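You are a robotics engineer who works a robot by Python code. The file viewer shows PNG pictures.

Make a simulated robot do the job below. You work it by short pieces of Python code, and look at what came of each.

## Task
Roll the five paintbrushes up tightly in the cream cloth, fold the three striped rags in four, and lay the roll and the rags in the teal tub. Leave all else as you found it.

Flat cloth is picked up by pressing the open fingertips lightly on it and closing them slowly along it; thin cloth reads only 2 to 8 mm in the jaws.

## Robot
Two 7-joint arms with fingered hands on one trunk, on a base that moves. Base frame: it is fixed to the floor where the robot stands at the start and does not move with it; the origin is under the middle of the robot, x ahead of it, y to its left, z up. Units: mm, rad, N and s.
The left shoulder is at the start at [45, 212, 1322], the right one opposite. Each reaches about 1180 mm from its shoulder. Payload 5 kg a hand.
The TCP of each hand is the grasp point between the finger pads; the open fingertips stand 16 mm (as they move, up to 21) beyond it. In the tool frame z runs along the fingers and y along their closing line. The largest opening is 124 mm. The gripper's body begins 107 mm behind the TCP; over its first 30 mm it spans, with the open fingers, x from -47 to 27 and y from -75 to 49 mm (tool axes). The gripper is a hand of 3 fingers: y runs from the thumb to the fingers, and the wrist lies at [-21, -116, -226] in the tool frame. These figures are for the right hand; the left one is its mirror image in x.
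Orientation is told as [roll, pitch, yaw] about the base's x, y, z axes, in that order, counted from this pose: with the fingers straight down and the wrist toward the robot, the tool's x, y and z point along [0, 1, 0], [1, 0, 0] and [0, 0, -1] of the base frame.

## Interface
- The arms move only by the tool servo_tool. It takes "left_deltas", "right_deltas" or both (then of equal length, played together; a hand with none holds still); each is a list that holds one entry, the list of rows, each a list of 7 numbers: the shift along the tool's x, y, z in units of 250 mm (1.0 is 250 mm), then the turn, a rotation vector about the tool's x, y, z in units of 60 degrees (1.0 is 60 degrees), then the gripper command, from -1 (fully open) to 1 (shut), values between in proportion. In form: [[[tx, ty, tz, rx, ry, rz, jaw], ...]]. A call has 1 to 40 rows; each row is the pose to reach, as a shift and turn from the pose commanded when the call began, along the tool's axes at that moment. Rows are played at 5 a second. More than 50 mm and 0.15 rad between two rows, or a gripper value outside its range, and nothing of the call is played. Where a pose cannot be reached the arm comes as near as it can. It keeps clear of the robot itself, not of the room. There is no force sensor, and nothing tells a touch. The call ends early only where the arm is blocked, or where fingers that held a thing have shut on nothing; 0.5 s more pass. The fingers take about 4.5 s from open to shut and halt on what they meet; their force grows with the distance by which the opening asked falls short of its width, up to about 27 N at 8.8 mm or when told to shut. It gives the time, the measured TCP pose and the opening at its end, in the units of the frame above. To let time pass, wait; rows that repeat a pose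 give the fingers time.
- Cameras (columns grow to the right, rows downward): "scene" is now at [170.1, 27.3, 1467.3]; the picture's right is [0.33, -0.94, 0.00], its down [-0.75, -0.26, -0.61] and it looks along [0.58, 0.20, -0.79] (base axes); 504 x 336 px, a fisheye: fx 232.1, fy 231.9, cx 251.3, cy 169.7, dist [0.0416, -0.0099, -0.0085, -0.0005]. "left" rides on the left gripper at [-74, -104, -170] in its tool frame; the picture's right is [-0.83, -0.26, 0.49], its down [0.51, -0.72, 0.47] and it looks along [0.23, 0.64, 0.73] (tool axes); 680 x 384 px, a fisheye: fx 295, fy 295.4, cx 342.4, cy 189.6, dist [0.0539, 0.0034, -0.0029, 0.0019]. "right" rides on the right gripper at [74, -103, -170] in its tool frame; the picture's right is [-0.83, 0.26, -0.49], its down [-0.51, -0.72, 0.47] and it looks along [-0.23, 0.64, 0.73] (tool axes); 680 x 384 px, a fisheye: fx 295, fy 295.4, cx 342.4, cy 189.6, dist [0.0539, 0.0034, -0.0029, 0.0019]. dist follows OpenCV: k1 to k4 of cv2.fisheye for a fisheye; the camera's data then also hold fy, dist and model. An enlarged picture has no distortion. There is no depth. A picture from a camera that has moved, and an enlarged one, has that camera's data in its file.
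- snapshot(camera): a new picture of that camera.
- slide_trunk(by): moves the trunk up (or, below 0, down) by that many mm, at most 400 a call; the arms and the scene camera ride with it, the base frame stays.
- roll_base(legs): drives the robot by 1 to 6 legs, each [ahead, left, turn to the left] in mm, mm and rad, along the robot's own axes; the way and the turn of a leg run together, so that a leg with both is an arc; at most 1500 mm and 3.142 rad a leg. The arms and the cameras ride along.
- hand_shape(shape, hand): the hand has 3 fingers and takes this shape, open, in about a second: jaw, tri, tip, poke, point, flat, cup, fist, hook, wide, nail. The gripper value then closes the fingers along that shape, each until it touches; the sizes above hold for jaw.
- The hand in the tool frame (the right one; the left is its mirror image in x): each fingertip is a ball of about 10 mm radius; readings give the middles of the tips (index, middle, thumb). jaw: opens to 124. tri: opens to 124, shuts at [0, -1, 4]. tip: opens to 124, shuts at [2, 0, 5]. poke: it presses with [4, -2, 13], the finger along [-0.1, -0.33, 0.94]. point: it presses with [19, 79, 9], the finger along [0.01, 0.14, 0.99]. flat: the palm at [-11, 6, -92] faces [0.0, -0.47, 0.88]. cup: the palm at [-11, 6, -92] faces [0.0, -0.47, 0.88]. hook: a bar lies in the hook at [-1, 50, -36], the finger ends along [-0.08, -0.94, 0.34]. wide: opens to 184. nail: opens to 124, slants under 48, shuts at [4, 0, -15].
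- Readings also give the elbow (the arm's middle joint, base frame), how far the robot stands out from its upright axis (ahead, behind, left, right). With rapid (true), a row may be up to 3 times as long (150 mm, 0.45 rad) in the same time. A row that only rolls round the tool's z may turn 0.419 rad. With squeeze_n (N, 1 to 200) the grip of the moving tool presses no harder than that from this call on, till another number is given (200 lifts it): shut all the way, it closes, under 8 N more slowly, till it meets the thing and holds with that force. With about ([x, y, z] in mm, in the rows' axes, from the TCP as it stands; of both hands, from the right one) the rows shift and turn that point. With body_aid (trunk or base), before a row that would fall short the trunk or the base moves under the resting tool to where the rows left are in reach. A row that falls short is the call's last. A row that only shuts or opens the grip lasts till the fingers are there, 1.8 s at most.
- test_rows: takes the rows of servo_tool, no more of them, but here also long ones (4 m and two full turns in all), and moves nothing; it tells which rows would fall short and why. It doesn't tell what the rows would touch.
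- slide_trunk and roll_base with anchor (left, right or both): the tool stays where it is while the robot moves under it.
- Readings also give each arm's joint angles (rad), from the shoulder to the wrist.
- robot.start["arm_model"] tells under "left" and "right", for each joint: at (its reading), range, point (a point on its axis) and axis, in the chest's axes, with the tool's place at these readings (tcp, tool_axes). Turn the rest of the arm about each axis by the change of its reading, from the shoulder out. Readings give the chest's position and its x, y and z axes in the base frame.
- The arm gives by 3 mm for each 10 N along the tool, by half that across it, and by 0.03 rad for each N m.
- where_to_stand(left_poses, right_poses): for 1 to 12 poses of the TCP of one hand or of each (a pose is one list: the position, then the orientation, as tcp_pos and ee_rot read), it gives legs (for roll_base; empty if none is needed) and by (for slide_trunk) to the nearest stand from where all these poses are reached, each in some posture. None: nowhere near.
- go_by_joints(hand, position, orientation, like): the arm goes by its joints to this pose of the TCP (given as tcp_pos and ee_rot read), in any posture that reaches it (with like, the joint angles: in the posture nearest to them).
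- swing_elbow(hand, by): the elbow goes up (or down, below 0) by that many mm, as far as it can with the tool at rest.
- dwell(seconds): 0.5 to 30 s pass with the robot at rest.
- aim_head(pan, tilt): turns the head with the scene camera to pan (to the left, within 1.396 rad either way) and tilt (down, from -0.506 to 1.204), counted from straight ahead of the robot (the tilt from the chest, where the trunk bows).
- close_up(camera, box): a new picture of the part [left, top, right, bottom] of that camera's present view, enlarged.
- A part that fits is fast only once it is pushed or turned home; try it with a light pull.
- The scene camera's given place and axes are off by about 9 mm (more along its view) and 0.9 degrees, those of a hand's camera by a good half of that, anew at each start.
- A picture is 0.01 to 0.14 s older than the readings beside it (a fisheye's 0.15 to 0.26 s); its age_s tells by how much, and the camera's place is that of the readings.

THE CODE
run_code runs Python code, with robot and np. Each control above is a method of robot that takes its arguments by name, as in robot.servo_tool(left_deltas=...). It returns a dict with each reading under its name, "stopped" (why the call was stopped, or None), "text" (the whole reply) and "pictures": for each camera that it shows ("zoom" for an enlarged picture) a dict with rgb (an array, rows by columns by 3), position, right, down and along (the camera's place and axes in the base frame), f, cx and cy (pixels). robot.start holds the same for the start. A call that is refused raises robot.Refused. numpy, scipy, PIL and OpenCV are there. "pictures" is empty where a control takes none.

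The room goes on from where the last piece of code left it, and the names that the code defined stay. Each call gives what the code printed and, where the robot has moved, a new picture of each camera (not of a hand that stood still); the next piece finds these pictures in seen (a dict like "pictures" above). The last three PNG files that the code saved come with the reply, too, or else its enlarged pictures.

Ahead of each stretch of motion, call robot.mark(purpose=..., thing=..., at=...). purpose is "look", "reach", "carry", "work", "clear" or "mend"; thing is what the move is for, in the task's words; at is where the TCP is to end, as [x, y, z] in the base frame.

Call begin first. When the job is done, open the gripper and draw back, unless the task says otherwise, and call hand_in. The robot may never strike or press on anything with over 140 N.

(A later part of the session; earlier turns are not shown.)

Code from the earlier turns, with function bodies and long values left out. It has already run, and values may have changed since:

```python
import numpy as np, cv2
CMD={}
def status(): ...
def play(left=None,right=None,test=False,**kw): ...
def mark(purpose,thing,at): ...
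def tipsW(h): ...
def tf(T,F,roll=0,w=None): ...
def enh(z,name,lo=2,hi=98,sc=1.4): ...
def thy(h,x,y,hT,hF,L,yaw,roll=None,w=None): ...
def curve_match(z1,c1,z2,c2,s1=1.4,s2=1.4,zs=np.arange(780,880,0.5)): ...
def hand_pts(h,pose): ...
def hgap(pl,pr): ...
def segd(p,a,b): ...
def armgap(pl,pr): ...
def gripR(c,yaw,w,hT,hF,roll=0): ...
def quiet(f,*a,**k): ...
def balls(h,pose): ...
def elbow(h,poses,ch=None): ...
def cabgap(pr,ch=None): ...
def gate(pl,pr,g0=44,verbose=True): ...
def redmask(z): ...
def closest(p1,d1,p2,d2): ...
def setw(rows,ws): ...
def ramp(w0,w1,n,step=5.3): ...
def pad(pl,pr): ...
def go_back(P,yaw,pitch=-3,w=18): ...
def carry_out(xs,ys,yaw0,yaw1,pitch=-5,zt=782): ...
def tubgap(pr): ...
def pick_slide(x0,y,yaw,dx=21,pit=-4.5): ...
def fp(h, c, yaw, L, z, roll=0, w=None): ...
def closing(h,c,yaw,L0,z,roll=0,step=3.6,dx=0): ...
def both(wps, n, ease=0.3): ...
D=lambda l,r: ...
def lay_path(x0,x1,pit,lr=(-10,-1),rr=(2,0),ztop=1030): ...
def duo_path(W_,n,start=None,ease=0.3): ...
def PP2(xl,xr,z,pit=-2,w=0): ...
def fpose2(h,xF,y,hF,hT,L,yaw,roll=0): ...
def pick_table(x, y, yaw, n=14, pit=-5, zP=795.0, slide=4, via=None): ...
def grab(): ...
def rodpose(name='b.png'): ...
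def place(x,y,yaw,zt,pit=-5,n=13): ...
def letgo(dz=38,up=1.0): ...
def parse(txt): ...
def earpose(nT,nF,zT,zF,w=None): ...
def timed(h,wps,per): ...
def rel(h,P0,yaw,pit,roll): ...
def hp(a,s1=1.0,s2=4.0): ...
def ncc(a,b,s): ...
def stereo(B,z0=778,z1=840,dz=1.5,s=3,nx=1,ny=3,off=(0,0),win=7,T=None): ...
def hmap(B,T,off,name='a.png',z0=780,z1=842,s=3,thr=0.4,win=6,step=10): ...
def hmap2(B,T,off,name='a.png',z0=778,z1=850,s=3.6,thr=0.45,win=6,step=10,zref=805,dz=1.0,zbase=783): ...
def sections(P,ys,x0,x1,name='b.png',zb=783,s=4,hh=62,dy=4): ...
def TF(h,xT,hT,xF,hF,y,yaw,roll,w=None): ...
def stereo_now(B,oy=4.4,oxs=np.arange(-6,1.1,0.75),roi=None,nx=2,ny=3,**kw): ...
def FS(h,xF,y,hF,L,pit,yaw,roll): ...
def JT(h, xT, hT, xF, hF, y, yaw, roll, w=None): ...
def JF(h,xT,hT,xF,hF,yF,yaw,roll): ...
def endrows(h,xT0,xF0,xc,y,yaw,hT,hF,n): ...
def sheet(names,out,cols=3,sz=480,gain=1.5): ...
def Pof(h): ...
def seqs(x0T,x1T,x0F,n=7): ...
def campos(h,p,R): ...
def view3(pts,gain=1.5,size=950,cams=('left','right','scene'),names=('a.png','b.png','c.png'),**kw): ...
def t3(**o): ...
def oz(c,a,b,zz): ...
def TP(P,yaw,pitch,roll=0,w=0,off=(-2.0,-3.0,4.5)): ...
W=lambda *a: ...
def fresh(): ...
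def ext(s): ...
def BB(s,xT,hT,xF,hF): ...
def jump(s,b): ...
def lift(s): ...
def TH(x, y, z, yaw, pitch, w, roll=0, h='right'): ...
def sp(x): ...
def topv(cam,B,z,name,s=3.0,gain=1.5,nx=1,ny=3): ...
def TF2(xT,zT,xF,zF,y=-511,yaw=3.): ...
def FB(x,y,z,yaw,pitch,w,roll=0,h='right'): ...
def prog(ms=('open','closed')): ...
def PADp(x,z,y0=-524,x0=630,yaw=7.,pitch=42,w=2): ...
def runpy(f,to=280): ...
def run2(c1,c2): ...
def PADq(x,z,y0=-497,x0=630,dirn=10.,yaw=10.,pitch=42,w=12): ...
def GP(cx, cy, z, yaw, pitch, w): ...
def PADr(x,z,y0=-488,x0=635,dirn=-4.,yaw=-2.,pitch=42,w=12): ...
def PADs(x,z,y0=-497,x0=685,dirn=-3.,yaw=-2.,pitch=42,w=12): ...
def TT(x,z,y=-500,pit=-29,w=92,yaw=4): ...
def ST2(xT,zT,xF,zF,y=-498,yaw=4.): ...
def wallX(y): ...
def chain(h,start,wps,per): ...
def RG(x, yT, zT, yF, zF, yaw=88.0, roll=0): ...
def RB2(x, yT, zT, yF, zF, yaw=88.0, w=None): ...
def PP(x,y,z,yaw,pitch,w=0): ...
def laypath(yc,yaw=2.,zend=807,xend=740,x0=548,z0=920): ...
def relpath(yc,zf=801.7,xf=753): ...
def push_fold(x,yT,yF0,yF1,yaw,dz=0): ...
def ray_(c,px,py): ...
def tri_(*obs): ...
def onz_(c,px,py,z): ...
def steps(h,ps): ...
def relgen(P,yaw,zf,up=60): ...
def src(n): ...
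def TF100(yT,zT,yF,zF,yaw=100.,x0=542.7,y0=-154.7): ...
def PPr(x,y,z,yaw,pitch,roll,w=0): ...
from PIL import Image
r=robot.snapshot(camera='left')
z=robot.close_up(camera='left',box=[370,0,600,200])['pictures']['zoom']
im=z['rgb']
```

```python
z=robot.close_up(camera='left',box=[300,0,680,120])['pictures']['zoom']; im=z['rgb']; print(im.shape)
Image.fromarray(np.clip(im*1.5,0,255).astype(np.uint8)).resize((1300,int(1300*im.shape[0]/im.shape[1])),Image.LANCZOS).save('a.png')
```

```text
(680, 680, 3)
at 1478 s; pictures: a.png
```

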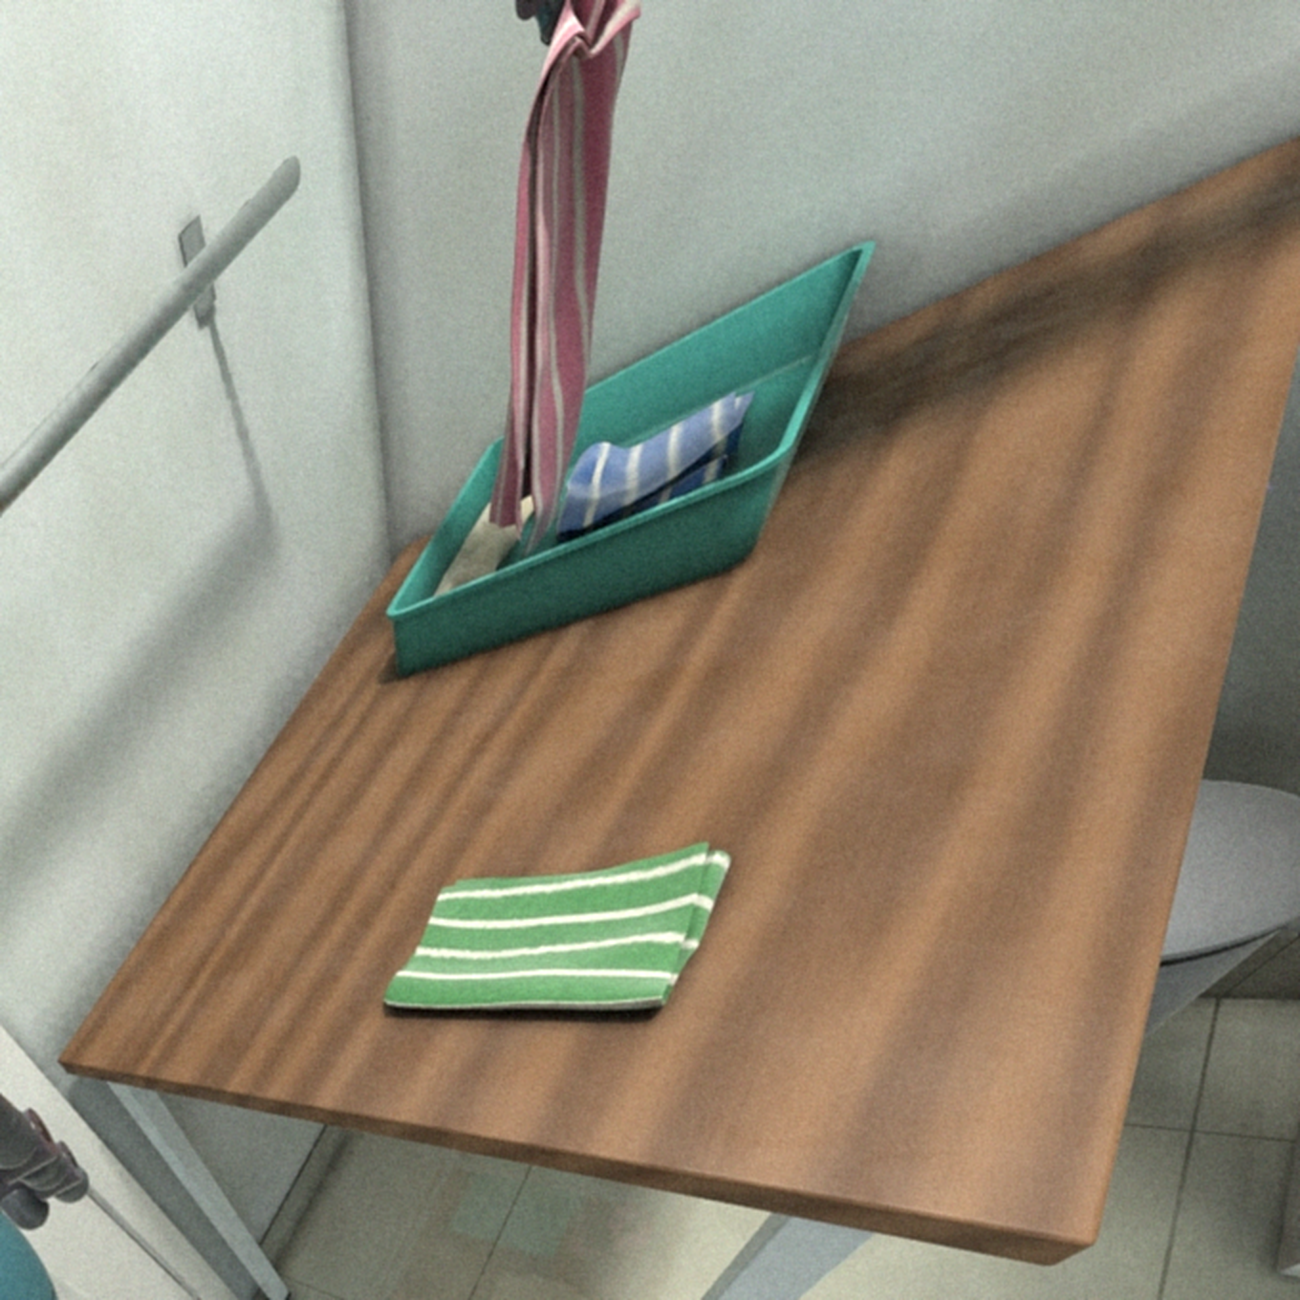

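```python
def Yc(x,yc=-438): return yc+(x-690)*np.tan(np.radians(3))
wps=[PPr(670,Yc(670),1112,-3,-4,-13),PPr(570,Yc(570),1106,-3,0,-13),PPr(532,Yc(532),1062,-3,4,-13),PPr(560,Yc(560),1035,-2,8,-13),PPr(620,Yc(620),1003,0,13,-13),PPr(685,Yc(685),962,2,17,-13),PPr(745,Yc(745),926,3,18,-13),PPr(788,Yc(788),912,3,16,-13)]
pr=timed('right',wps,[3,4,4,3,3,4,4,4]); print(len(pr),steps('right',pr))
fin=[PPr(755,Yc(755),905,3,14,-10),PPr(712,Yc(712),888,2,16,-6),PPr(672,Yc(672),853,0,20,-2),PPr(652,Yc(652),808,-3,22,0)]
ok=gate([tuple(CMD['left'])],pr+fin)
```

```text
29 (27, 0.032)
left err 0.0 margin [1.04, 1.01, 0.5, 0.38, 1.71, 1.4, 2.7] elbowY 778.0 wristY 508.0 max dw 0
right err 0.2 margin [1.77, 1.07, 1.76, 0.4, 1.9, 0.55, 2.51] elbowY -576.0 wristY -460.0 max dw 0.0
camgap 757 | hgap 706 arm 794 cab 325 -> False
at 1478 s; pictures: none, as the robot has not moved
```

```python
mark('work','pink rag: lay its first half in the tub',pr[-1][0]); play(None,pr); status()
view3([(560,-340,790),(820,-340,790),(560,-530,790),(820,-530,790),(790,-440,920)],1.5,cams=('right','scene'))
```

```text
left W [614.7 426.9 952.4] ypr [-34.9   0.    0. ] w 120.1 | cmd-meas [-0.6 -2.2  0.7] [ 0.1 -0.1  0. ] elbow [ 214.  778. 1332.] q [1.92, 1.56, -2.07, 2.13, 1.17, -0.6, 0.29]
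right W [ 790.3 -430.3  916.7] ypr [  3.   16.2 -13. ] w 8.4 | cmd-meas [-1.2 -1.5 -0.6] [ 0.  -0.2 -0. ] elbow [ 299. -430. 1136.] q [1.2, 0.66, -0.81, 1.19, 0.78, -1.32, -0.01]
t 1484.7 stopped None trunk [-528.0, 35.0]
at 1485 s; pictures: scene, right, a.png, b.png
```

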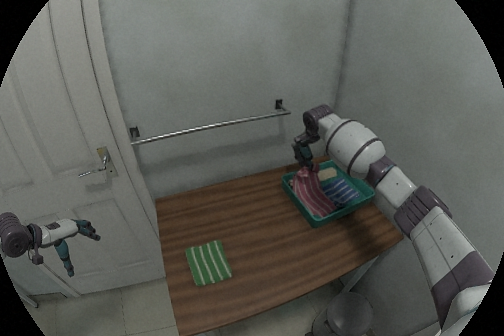

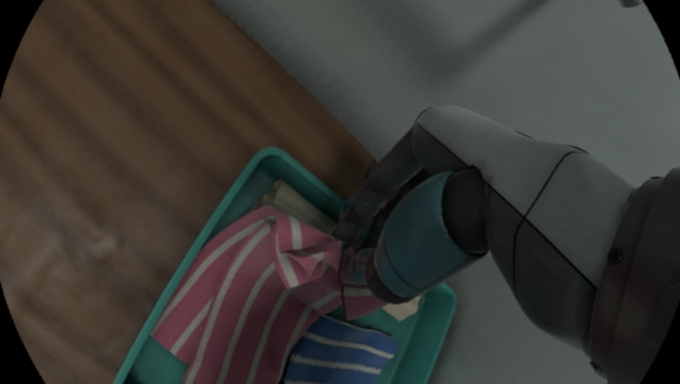

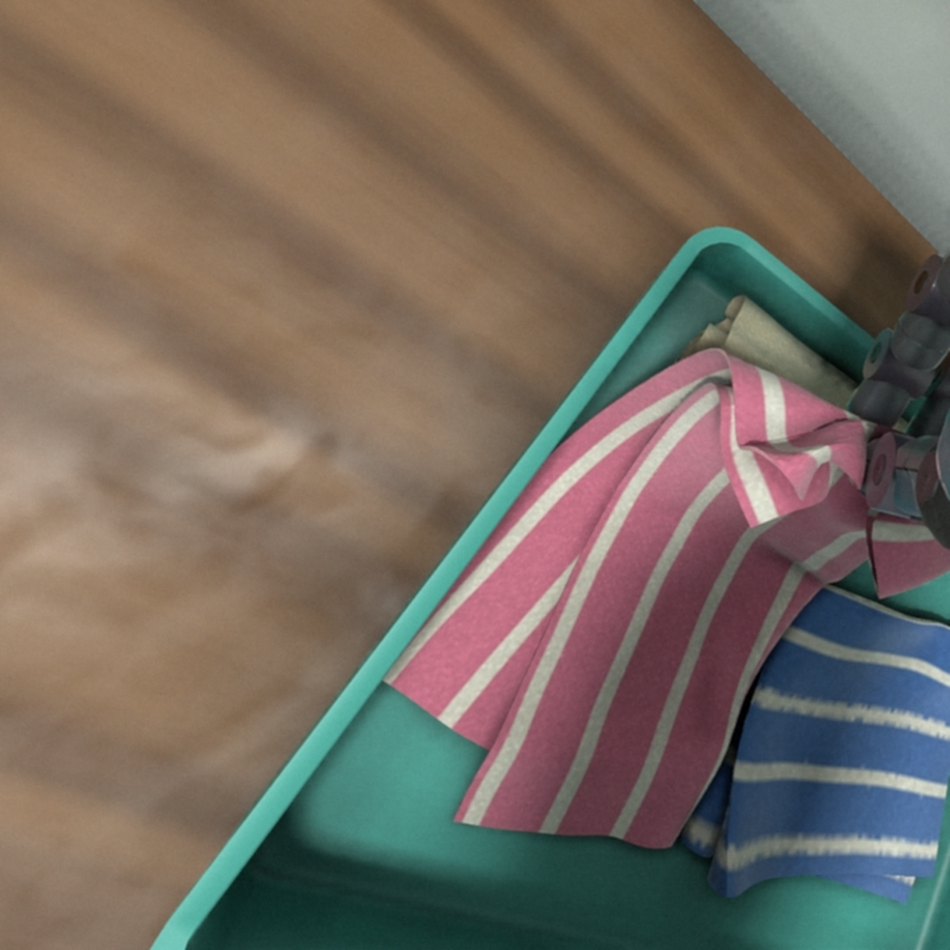

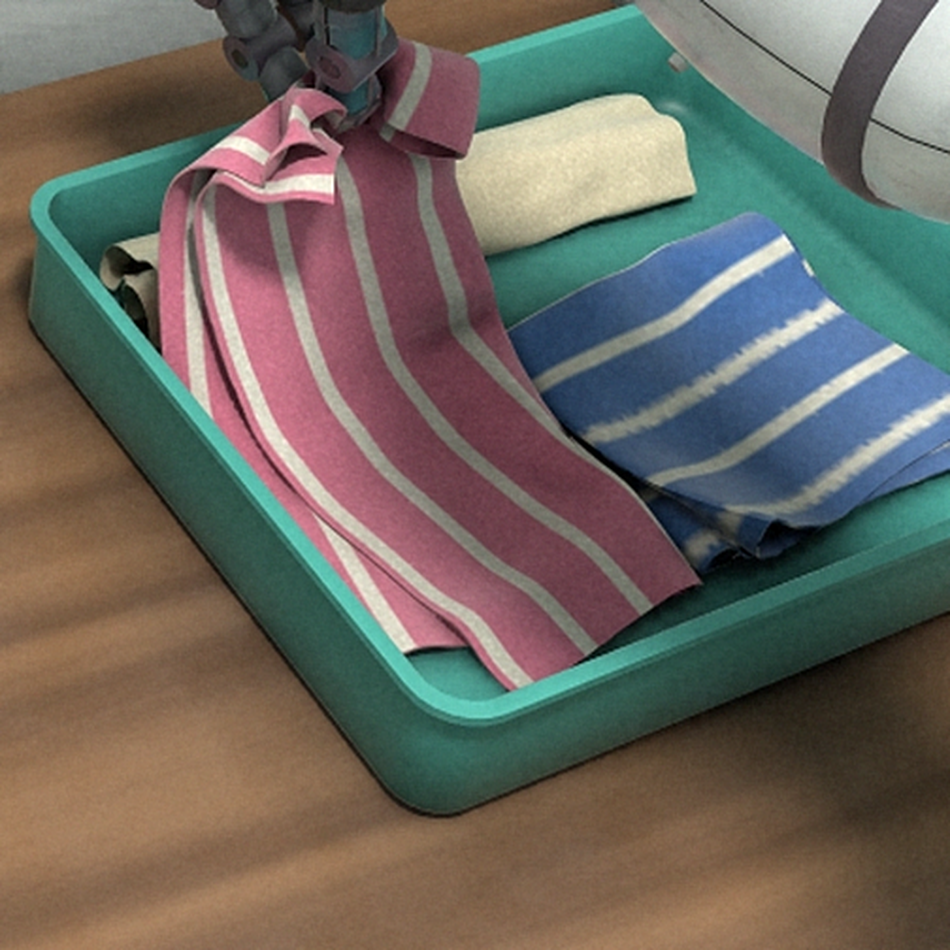

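```python
for X in (740,770,790):
    wps=[PPr(760,-425,985,12,8,-13),PPr(745,-370,1050,38,2,-13),PPr(X-10,-240,1052,68,0,-13),PPr(X,-110,1022,88,5,-12),PPr(X,0,965,94,12,-9),PPr(X,105,888,97,18,-5),PPr(X,170,832,98,24,-2),PPr(X,200,803,98,26,0)]
    pr=timed('right',wps,[3,4,5,5,4,4,4,3]); print(X,len(pr),steps('right',pr))
    gate([tuple(CMD['left'])],pr+[TH(X,205,793,92,38,50)])
```

```text
740 32 (34, 0.127)
left err 0.0 margin [1.05, 1.01, 0.5, 0.38, 1.71, 1.4, 2.7] elbowY 778.0 wristY 508.0 max dw 0
right err 0.0 margin [1.67, 0.1, 1.21, 0.61, 1.42, 0.55, 1.97] elbowY -495.0 wristY -416.0 max dw 50.0
camgap 286 | hgap 87 arm 144 cab 395 -> True
770 32 (34, 0.127)
left err 0.0 margin [1.05, 1.01, 0.5, 0.38, 1.71, 1.4, 2.7] elbowY 778.0 wristY 508.0 max dw 0
right err 15.8 margin [1.65, 0.06, 1.23, 0.47, 1.42, 0.56, 1.92] elbowY -496.0 wristY -416.0 max dw 50.0
camgap 306 | hgap 112 arm 167 cab 394 -> False
790 32 (34, 0.127)
left err 0.0 margin [1.05, 1.01, 0.5, 0.38, 1.71, 1.4, 2.7] elbowY 778.0 wristY 508.0 max dw 0
right err 47.6 margin [1.55, 0.18, 0.92, 0.6, 1.43, 0.56, 1.89] elbowY -497.0 wristY -416.0 max dw 50.0
camgap 320 | hgap 128 arm 195 cab 393 -> False
at 1485 s; pictures: none, as the robot has not moved
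```

```python
for Xe,Ye,pt in ((752,198,18),(752,170,20),(745,198,16)):
    Xl=lambda y:Xe+(Ye-y)*np.tan(np.radians(7))
    wps=[PPr(770,-425,985,12,8,-13),PPr(780,-370,1050,38,2,-13),PPr(Xl(-240)-10,-240,1052,68,0,-13),PPr(Xl(-110),-110,1022,90,4,-12),PPr(Xl(0),0,965,98,9,-9),PPr(Xl(Ye-95),Ye-95,888,102,13,-5),PPr(Xl(Ye-30),Ye-30,832,103,pt-1,-2),PPr(Xe,Ye,803,103,pt,0)]
    pr=timed('right',wps,[3,4,5,5,4,4,4,3]); print(Xe,Ye,pt,len(pr),steps('right',pr))
    gate([tuple(CMD['left'])],pr+[FB(Xe-6,Ye+36,800,103,pt-4,34)])
```

```text
752 198 18 32 (34, 0.127)
left err 0.0 margin [1.05, 1.01, 0.5, 0.38, 1.71, 1.4, 2.7] elbowY 778.0 wristY 508.0 max dw 0
right err 0.3 margin [1.67, 0.32, 1.38, 0.87, 1.42, 0.55, 1.83] elbowY -481.0 wristY -416.0 max dw 34.0
camgap 371 | hgap 155 arm 253 cab 406 -> True
752 170 20 32 (32, 0.127)
left err 0.0 margin [1.05, 1.01, 0.5, 0.38, 1.71, 1.4, 2.7] elbowY 778.0 wristY 508.0 max dw 0
right err 0.2 margin [1.67, 0.36, 1.37, 0.92, 1.42, 0.55, 1.84] elbowY -481.0 wristY -416.0 max dw 34.0
camgap 386 | hgap 173 arm 269 cab 406 -> True
745 198 16 32 (34, 0.127)
left err 0.0 margin [1.05, 1.01, 0.5, 0.38, 1.71, 1.4, 2.7] elbowY 778.0 wristY 508.0 max dw 0
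right err 0.3 margin [1.68, 0.34, 1.39, 0.91, 1.42, 0.55, 1.85] elbowY -481.0 wristY -416.0 max dw 34.0
camgap 374 | hgap 155 arm 258 cab 406 -> True
at 1485 s; pictures: none, as the robot has not moved
```

```python
Xe,Ye,pt=752,198,18
Xl=lambda y:Xe+(Ye-y)*np.tan(np.radians(7))
wps=[PPr(770,-425,985,12,8,-13),PPr(780,-370,1050,38,2,-13),PPr(Xl(-240)-10,-240,1052,68,0,-13),PPr(Xl(-110),-110,1022,90,4,-12),PPr(Xl(0),0,965,98,9,-9),PPr(Xl(Ye-95),Ye-95,888,102,13,-5),PPr(Xl(Ye-30),Ye-30,832,103,pt-1,-2),PPr(Xe,Ye,803,103,pt,0)]
pr=timed('right',wps,[3,4,5,5,4,4,4,3])
mark('mend','pink rag: lay it flat on the table to square its layers',pr[-1][0]); play(None,pr); status()
view3([(660,240,781),(860,240,781),(660,-80,781),(860,-80,781)],1.4)
```

```text
left W [614.5 426.7 953.1] ypr [-34.9  -0.1   0. ] w 120.1 | cmd-meas [-0.5 -2.   0. ] [0.2 0.  0. ] elbow [ 213.  778. 1332.] q [1.92, 1.56, -2.06, 2.13, 1.17, -0.6, 0.29]
right W [752.3 200.  807.8] ypr [103.1  18.2   0. ] w 8.5 | cmd-meas [-0.6 -0.7 -0.6] [ 0.2  0.  -0.1] elbow [ 443. -111. 1125.] q [1.33, -0.07, -1.33, 0.9, 1.31, -1.3, -1.1]
t 1491.7 stopped None trunk [-528.0, 35.0]
at 1492 s; pictures: scene, right, a.png, b.png, c.png
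```

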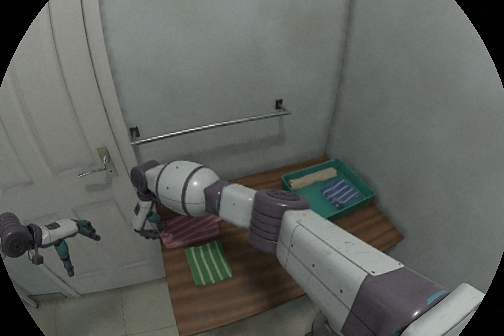

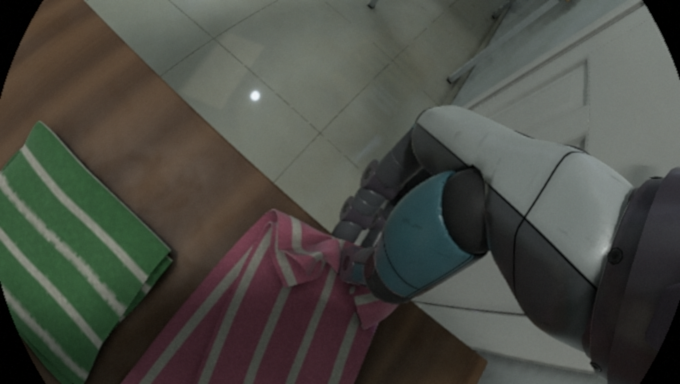

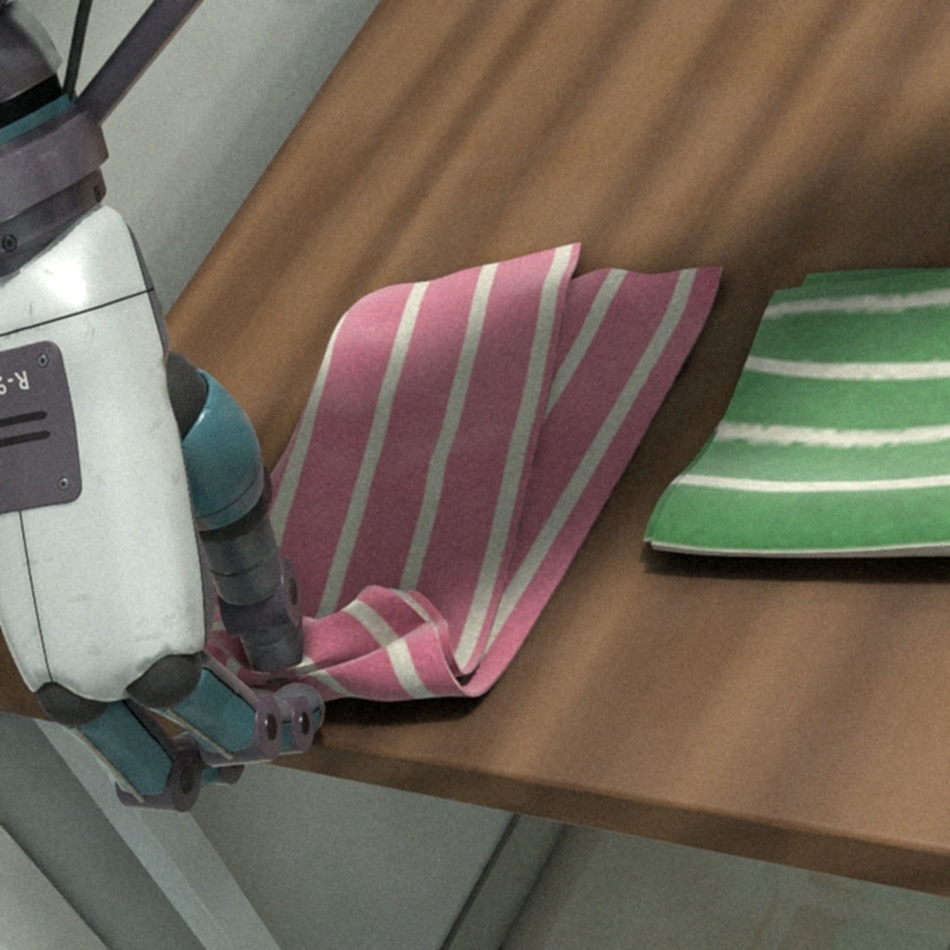

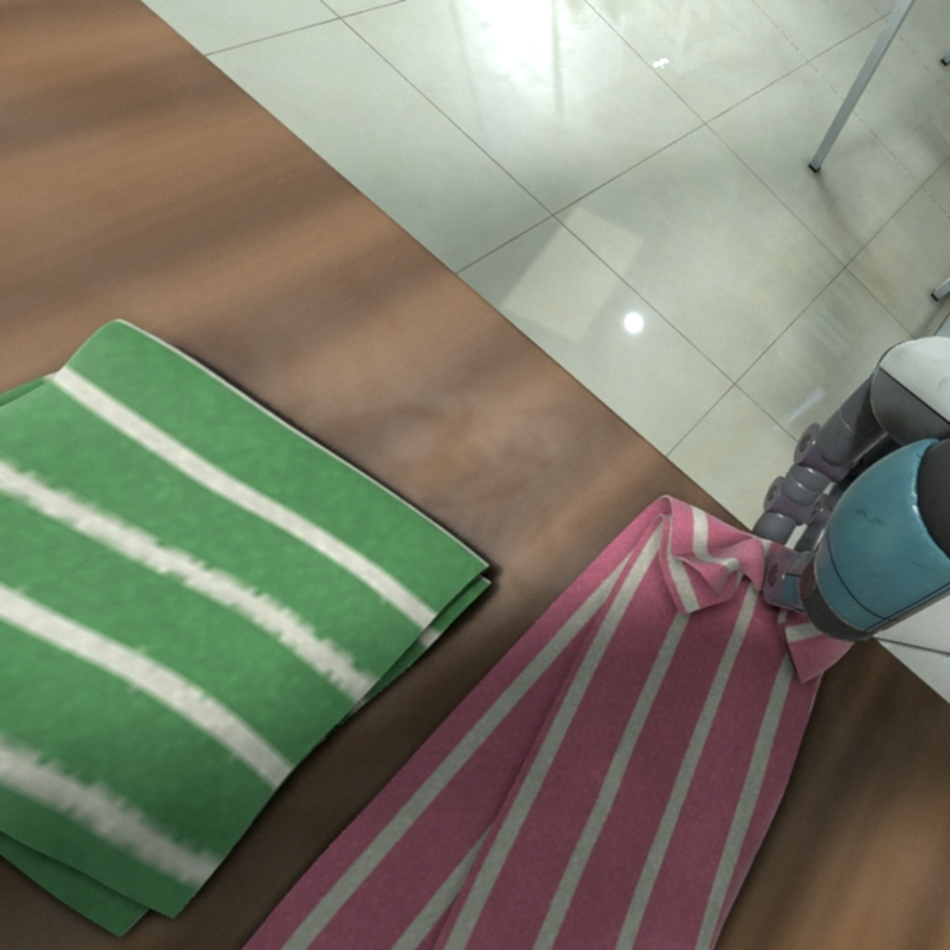

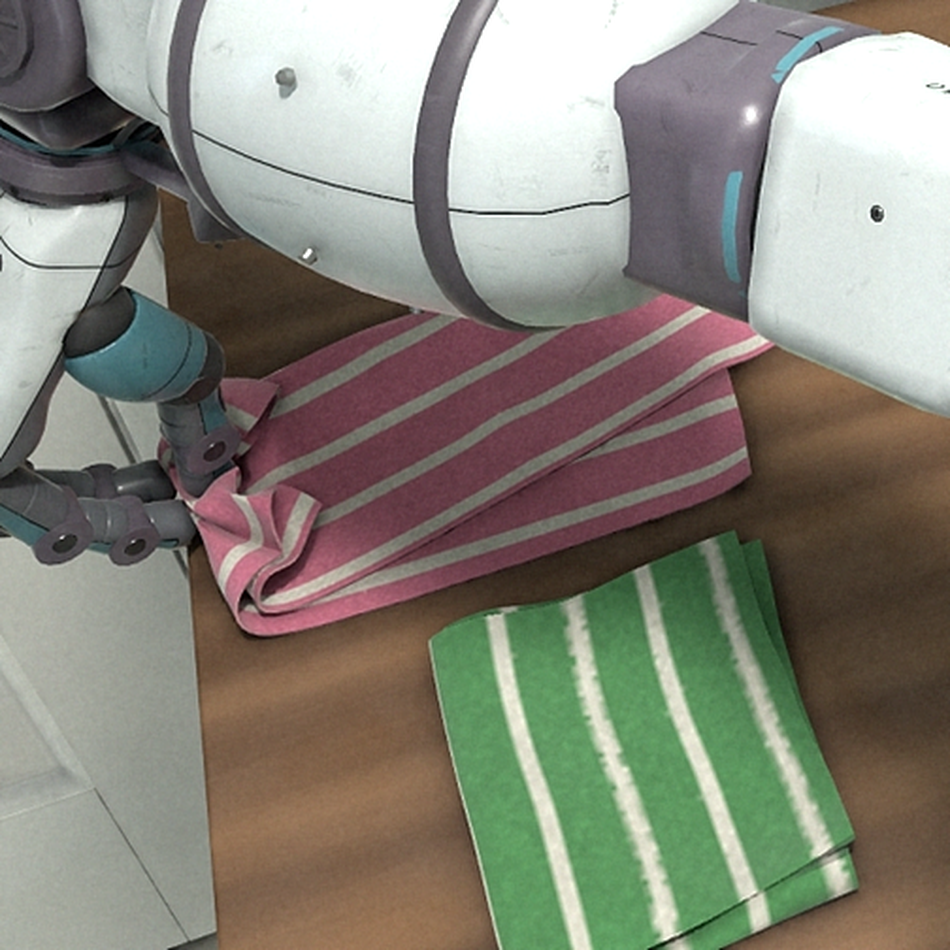

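```python
CMD['right'][2]=8.5
wps=[FB(748,222,799,103,17,22),FB(744,246,803,103,10,36),FB(742,256,835,100,4,40),GP(745,185,895,85,0,46),GP(735,70,905,55,0,54),GP(728,-5,880,22,0,58)]
pr=timed('right',wps,[3,3,3,5,5,5]); print(len(pr),steps('right',pr))
if gate([tuple(CMD['left'])],pr):
    mark('mend','pink rag: let go and reach for its skewed end',pr[-1][0]); play(None,pr); status()
    topv('scene',(650,900,-110,270),783,'a.png',s=2.6,gain=1.4)
    topv('left',(650,900,-110,270),783,'b.png',s=2.6,gain=1.4)
    view3([(660,240,781),(860,240,781),(660,-80,781),(860,-80,781)],1.4,cams=('right',),names=('c.png',))
```

```text
24 (25, 0.116)
left err 0.0 margin [1.05, 1.01, 0.5, 0.38, 1.7, 1.4, 2.7] elbowY 777.0 wristY 508.0 max dw 0
right err 0.2 margin [1.64, 0.34, 1.24, 0.79, 1.43, 0.7, 1.85] elbowY -363.0 wristY -66.0 max dw 4.7
camgap 369 | hgap 133 arm 253 cab 394 -> True
left W [614.4 427.  952.8] ypr [-34.9   0.    0. ] w 120.1 | cmd-meas [-0.3 -2.3  0.3] [ 0.1 -0.1  0. ] elbow [ 214.  778. 1332.] q [1.92, 1.56, -2.07, 2.13, 1.17, -0.6, 0.29]
right W [728.1  -2.4 886. ] ypr [22.   0.1  0.1] w 56.9 | cmd-meas [-0.6 -0.9 -0.6] [-0.1 -0.1  0. ] elbow [ 332. -394. 1131.] q [1.27, 0.58, -1.32, 1.72, 0.74, -1.02, 0.63]
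t 1497.0 stopped None trunk [-528.0, 35.0]
at 1497 s; pictures: scene, right, a.png, b.png, c.png
```

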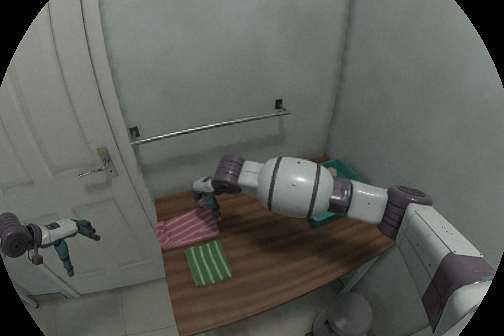

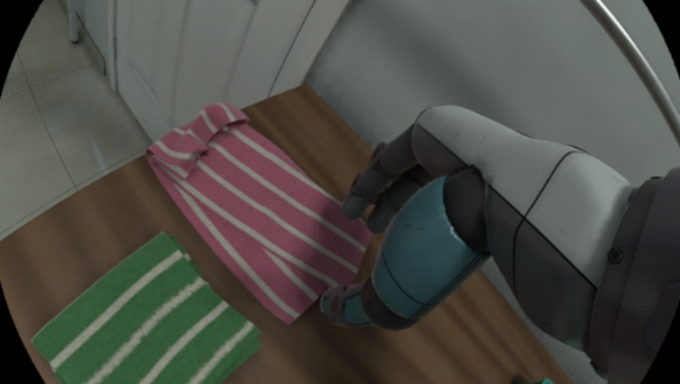

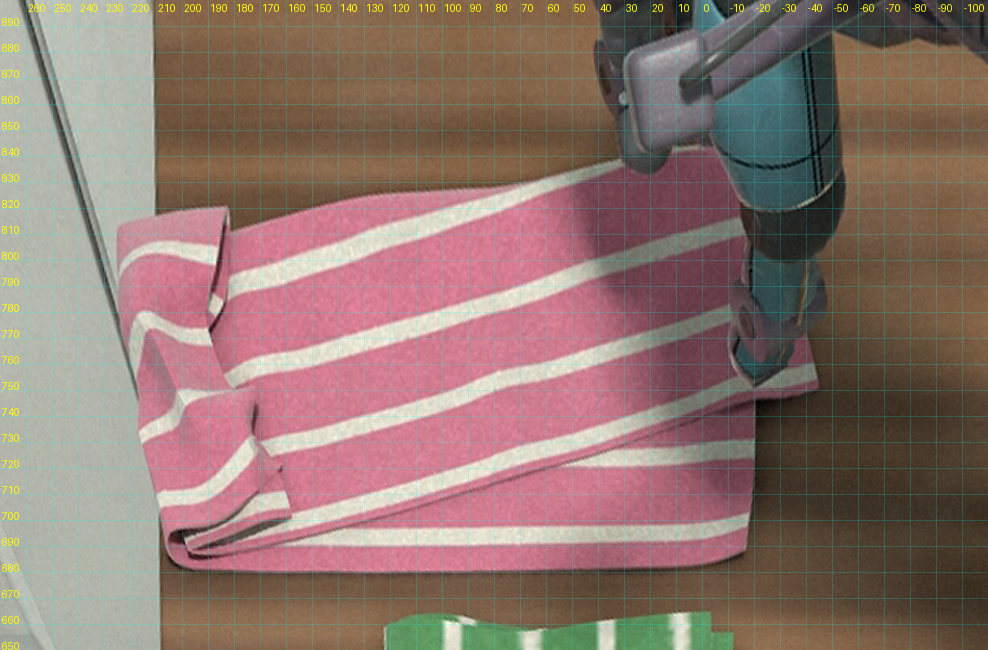

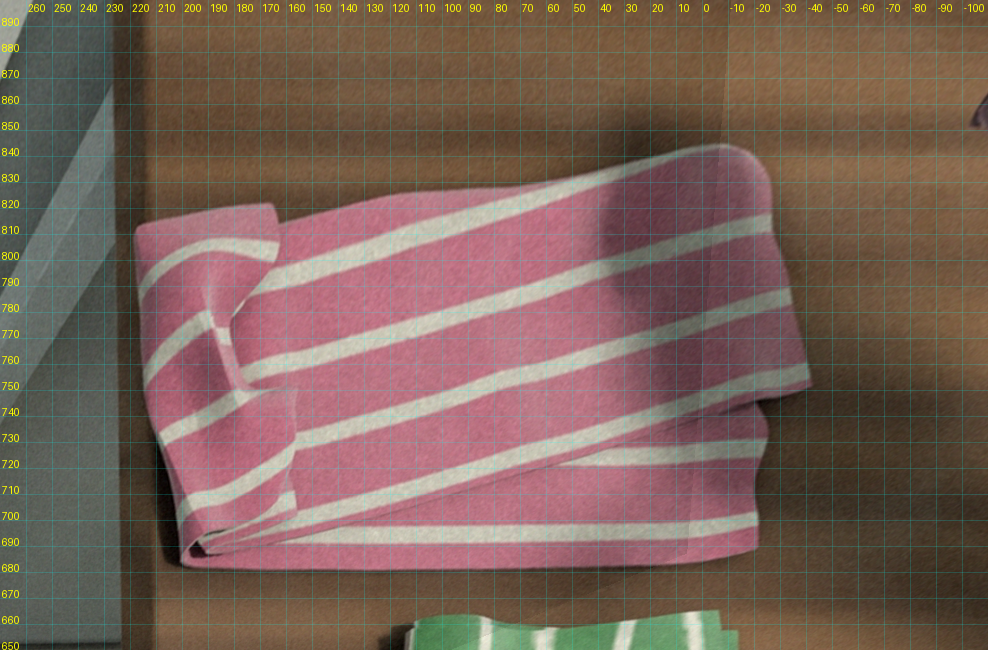

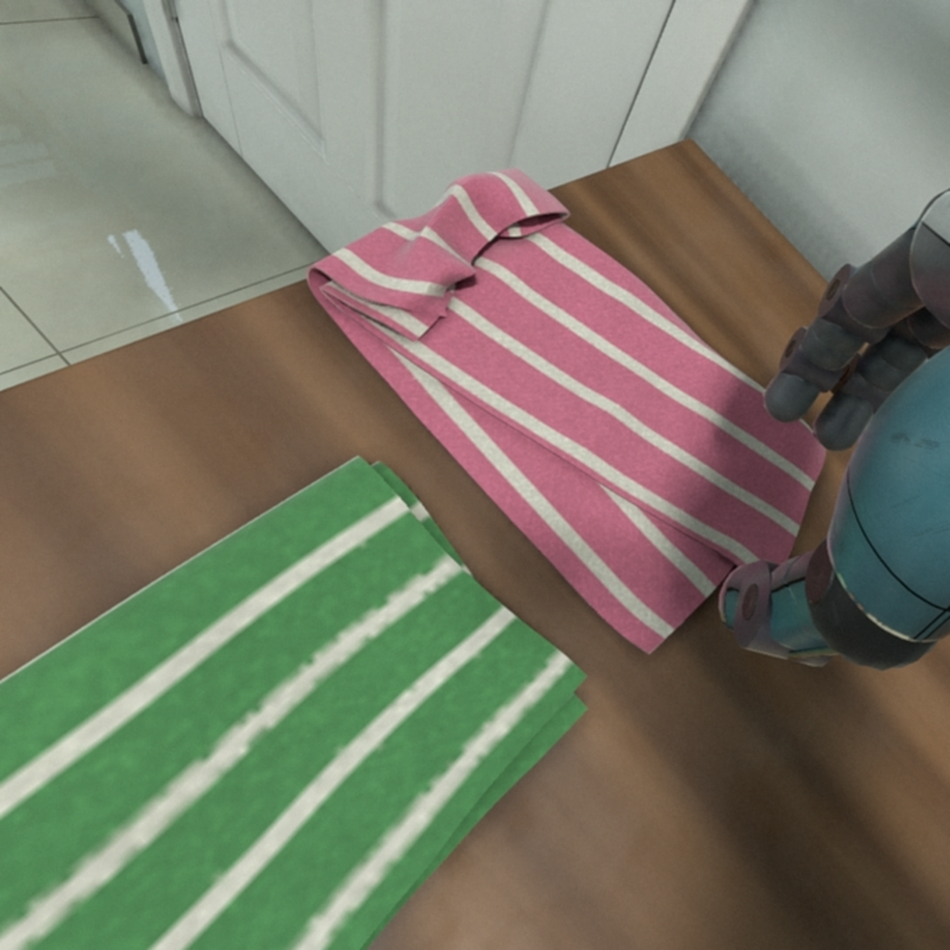

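```python
def JJ(T,F,zT,zF):
    # right jaw with the thumb ball at T (x,y) and the finger balls' middle at F, at the given heights
    p=list(tf((T[0],T[1],zT),(F[0],F[1],zF))); a,c=zT,zF; T2=np.array(T,float); F2=np.array(F,float)
    for k in range(4):
        b=balls('right',p); a-=b[2,2]-zT; c-=b[:2,2].mean()-zF; T2-=b[2,:2]-np.array(T); F2-=b[:2,:2].mean(0)-np.array(F)
        p=list(tf((T2[0],T2[1],a),(F2[0],F2[1],c)))
    return tuple(p)
T=(689,32); F=(767,-1)
p=JJ(T,F,799,791.5); print(np.round(balls('right',p),1),p[2])
pr=timed('right',[JJ((690,14),(770,6),845,842),JJ(T,F,809,803)],[4,5])+[JJ(T,F,802,795.5),JJ(T,F,799,791.5),JJ(T,F,799,791.5)]
print(steps('right',pr))
if gate([tuple(CMD['left'])],pr):
    mark('mend','pink rag: square its two layers',pr[-1][0]); play(None,pr); status(); print(tipsW('right').round(1))
    view3([(660,80,781),(800,80,781),(660,-60,781),(800,-60,781)],1.4,cams=('left','right'))
```

```text
[[771.2  10.8 791.5]
 [762.8 -12.8 791.5]
 [689.   32.  799. ]] 64.19704222785792
(10, 0.117)
left err 0.0 margin [1.05, 1.01, 0.5, 0.38, 1.7, 1.4, 2.7] elbowY 777.0 wristY 508.0 max dw 0
right err 0.1 margin [1.72, 0.77, 1.25, 0.79, 2.21, 0.57, 1.66] elbowY -384.0 wristY -50.0 max dw 0.9
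camgap 375 | hgap 255 arm 342 cab 428 -> True
left W [614.  426.8 952.2] ypr [-34.9   0.    0. ] w 120.1 | cmd-meas [ 0.  -2.1  0.9] [ 0.1 -0.1  0. ] elbow [ 214.  778. 1332.] q [1.92, 1.56, -2.07, 2.13, 1.17, -0.6, 0.29]
right W [729.8  17.6 801.8] ypr [-20.7   4.1  -0.2] w 63.1 | cmd-meas [-0.7 -0.7 -1.2] [0.3 0.2 0.1] elbow [ 343. -303. 1055.] q [1.12, 0.37, -1.27, 1.58, 0.36, -1.43, 1.33]
t 1499.8 stopped None trunk [-528.0, 35.0]
[[770.5  11.3 794.5]
 [762.1 -12.  794.5]
 [689.4  32.9 801.1]]
at 1500 s; pictures: scene, right, a.png, b.png
```

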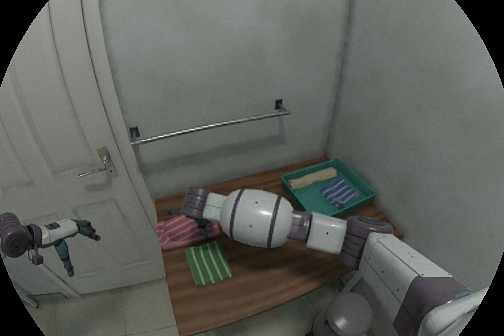

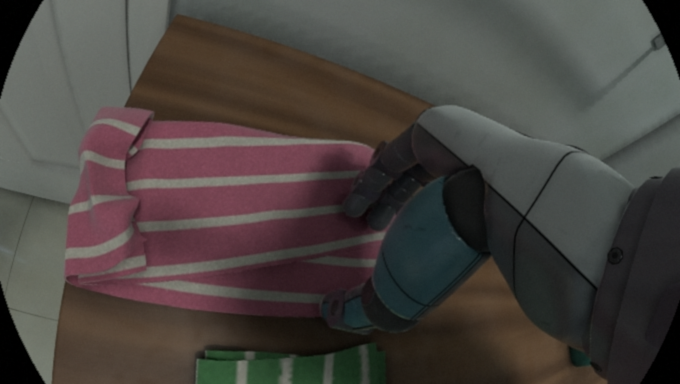

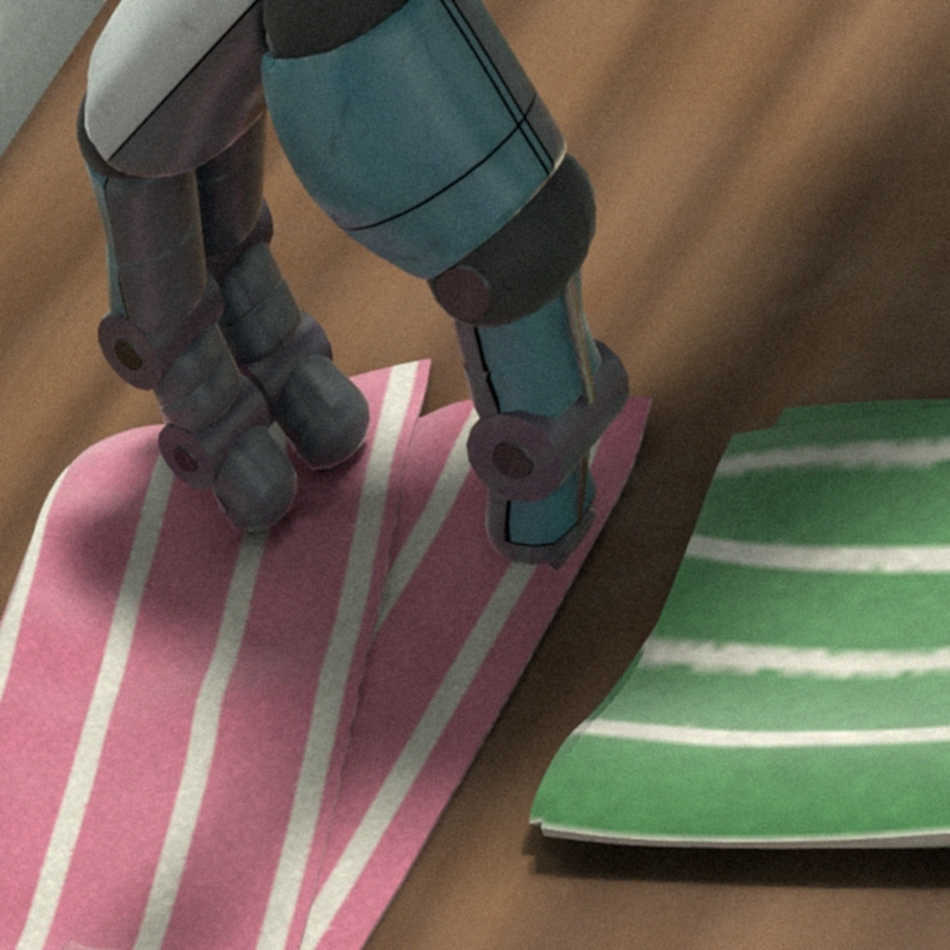

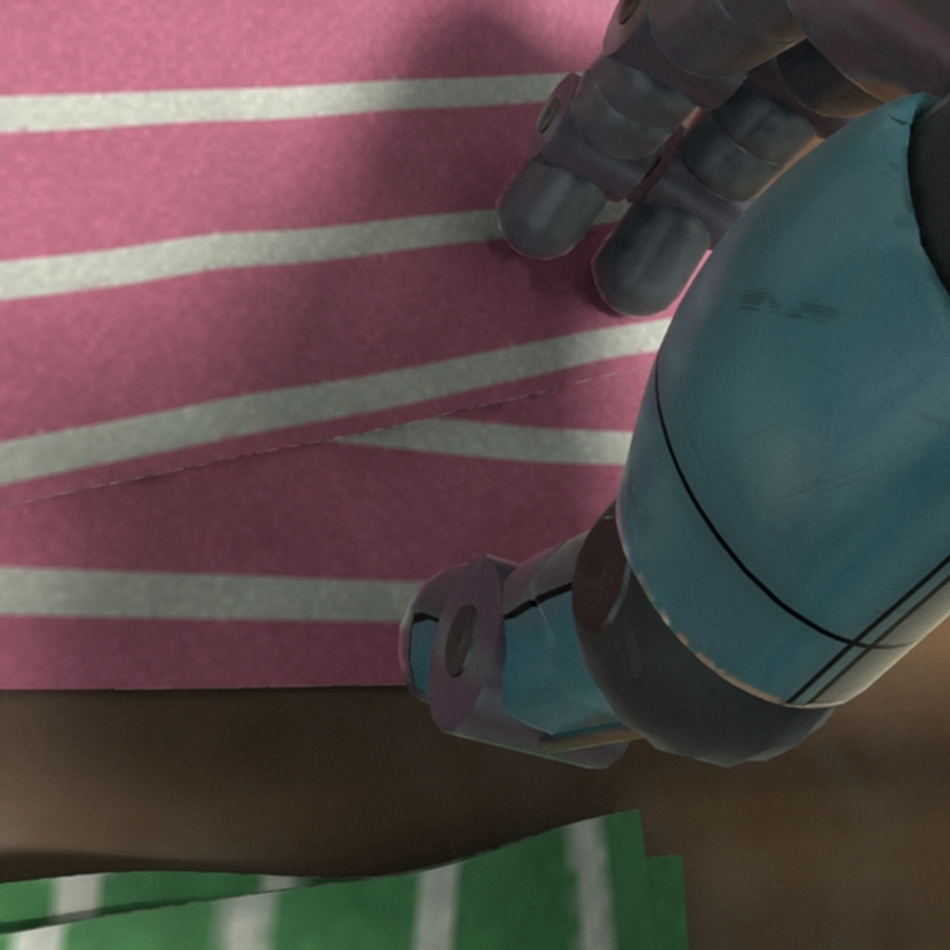

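```python
T=np.array([688.,32.]); F0=np.array([767.,-1.]); d=(T-F0)/np.linalg.norm(T-F0)
pr=[JJ(T,F0,795,791.3),JJ(T,F0,793,790.9)]+[JJ(T,F0+d*s,793,790.9) for s in np.linspace(5,30,6)]; pr.append(pr[-1])
mark('mend','pink rag: square its two layers',pr[-1][0]); play(None,pr); status(); print(tipsW('right').round(1))
topv('left',(650,900,-110,270),783,'a.png',s=2.6,gain=1.4)
view3([(660,240,781),(860,240,781),(660,-80,781),(860,-80,781)],1.4,cams=('left','right'),names=('b.png','c.png'))
```

```text
left W [614.1 426.9 952.3] ypr [-34.9   0.    0. ] w 120.1 | cmd-meas [-0.1 -2.3  0.8] [ 0.1 -0.1  0. ] elbow [ 214.  778. 1331.] q [1.92, 1.56, -2.06, 2.13, 1.17, -0.6, 0.29]
right W [715.9  23.8 798.4] ypr [-19.1   0.8  -0. ] w 37.2 | cmd-meas [-1.4 -1.  -1.4] [0.1 0.3 0. ] elbow [ 332. -310. 1047.] q [1.09, 0.39, -1.29, 1.64, 0.29, -1.42, 1.36]
t 1502.1 stopped None trunk [-528.0, 35.0]
[[740.2  24.  794.2]
 [737.5   0.2 794. ]
 [693.   33.  797.4]]
at 1503 s; pictures: scene, right, a.png, b.png, c.png
```

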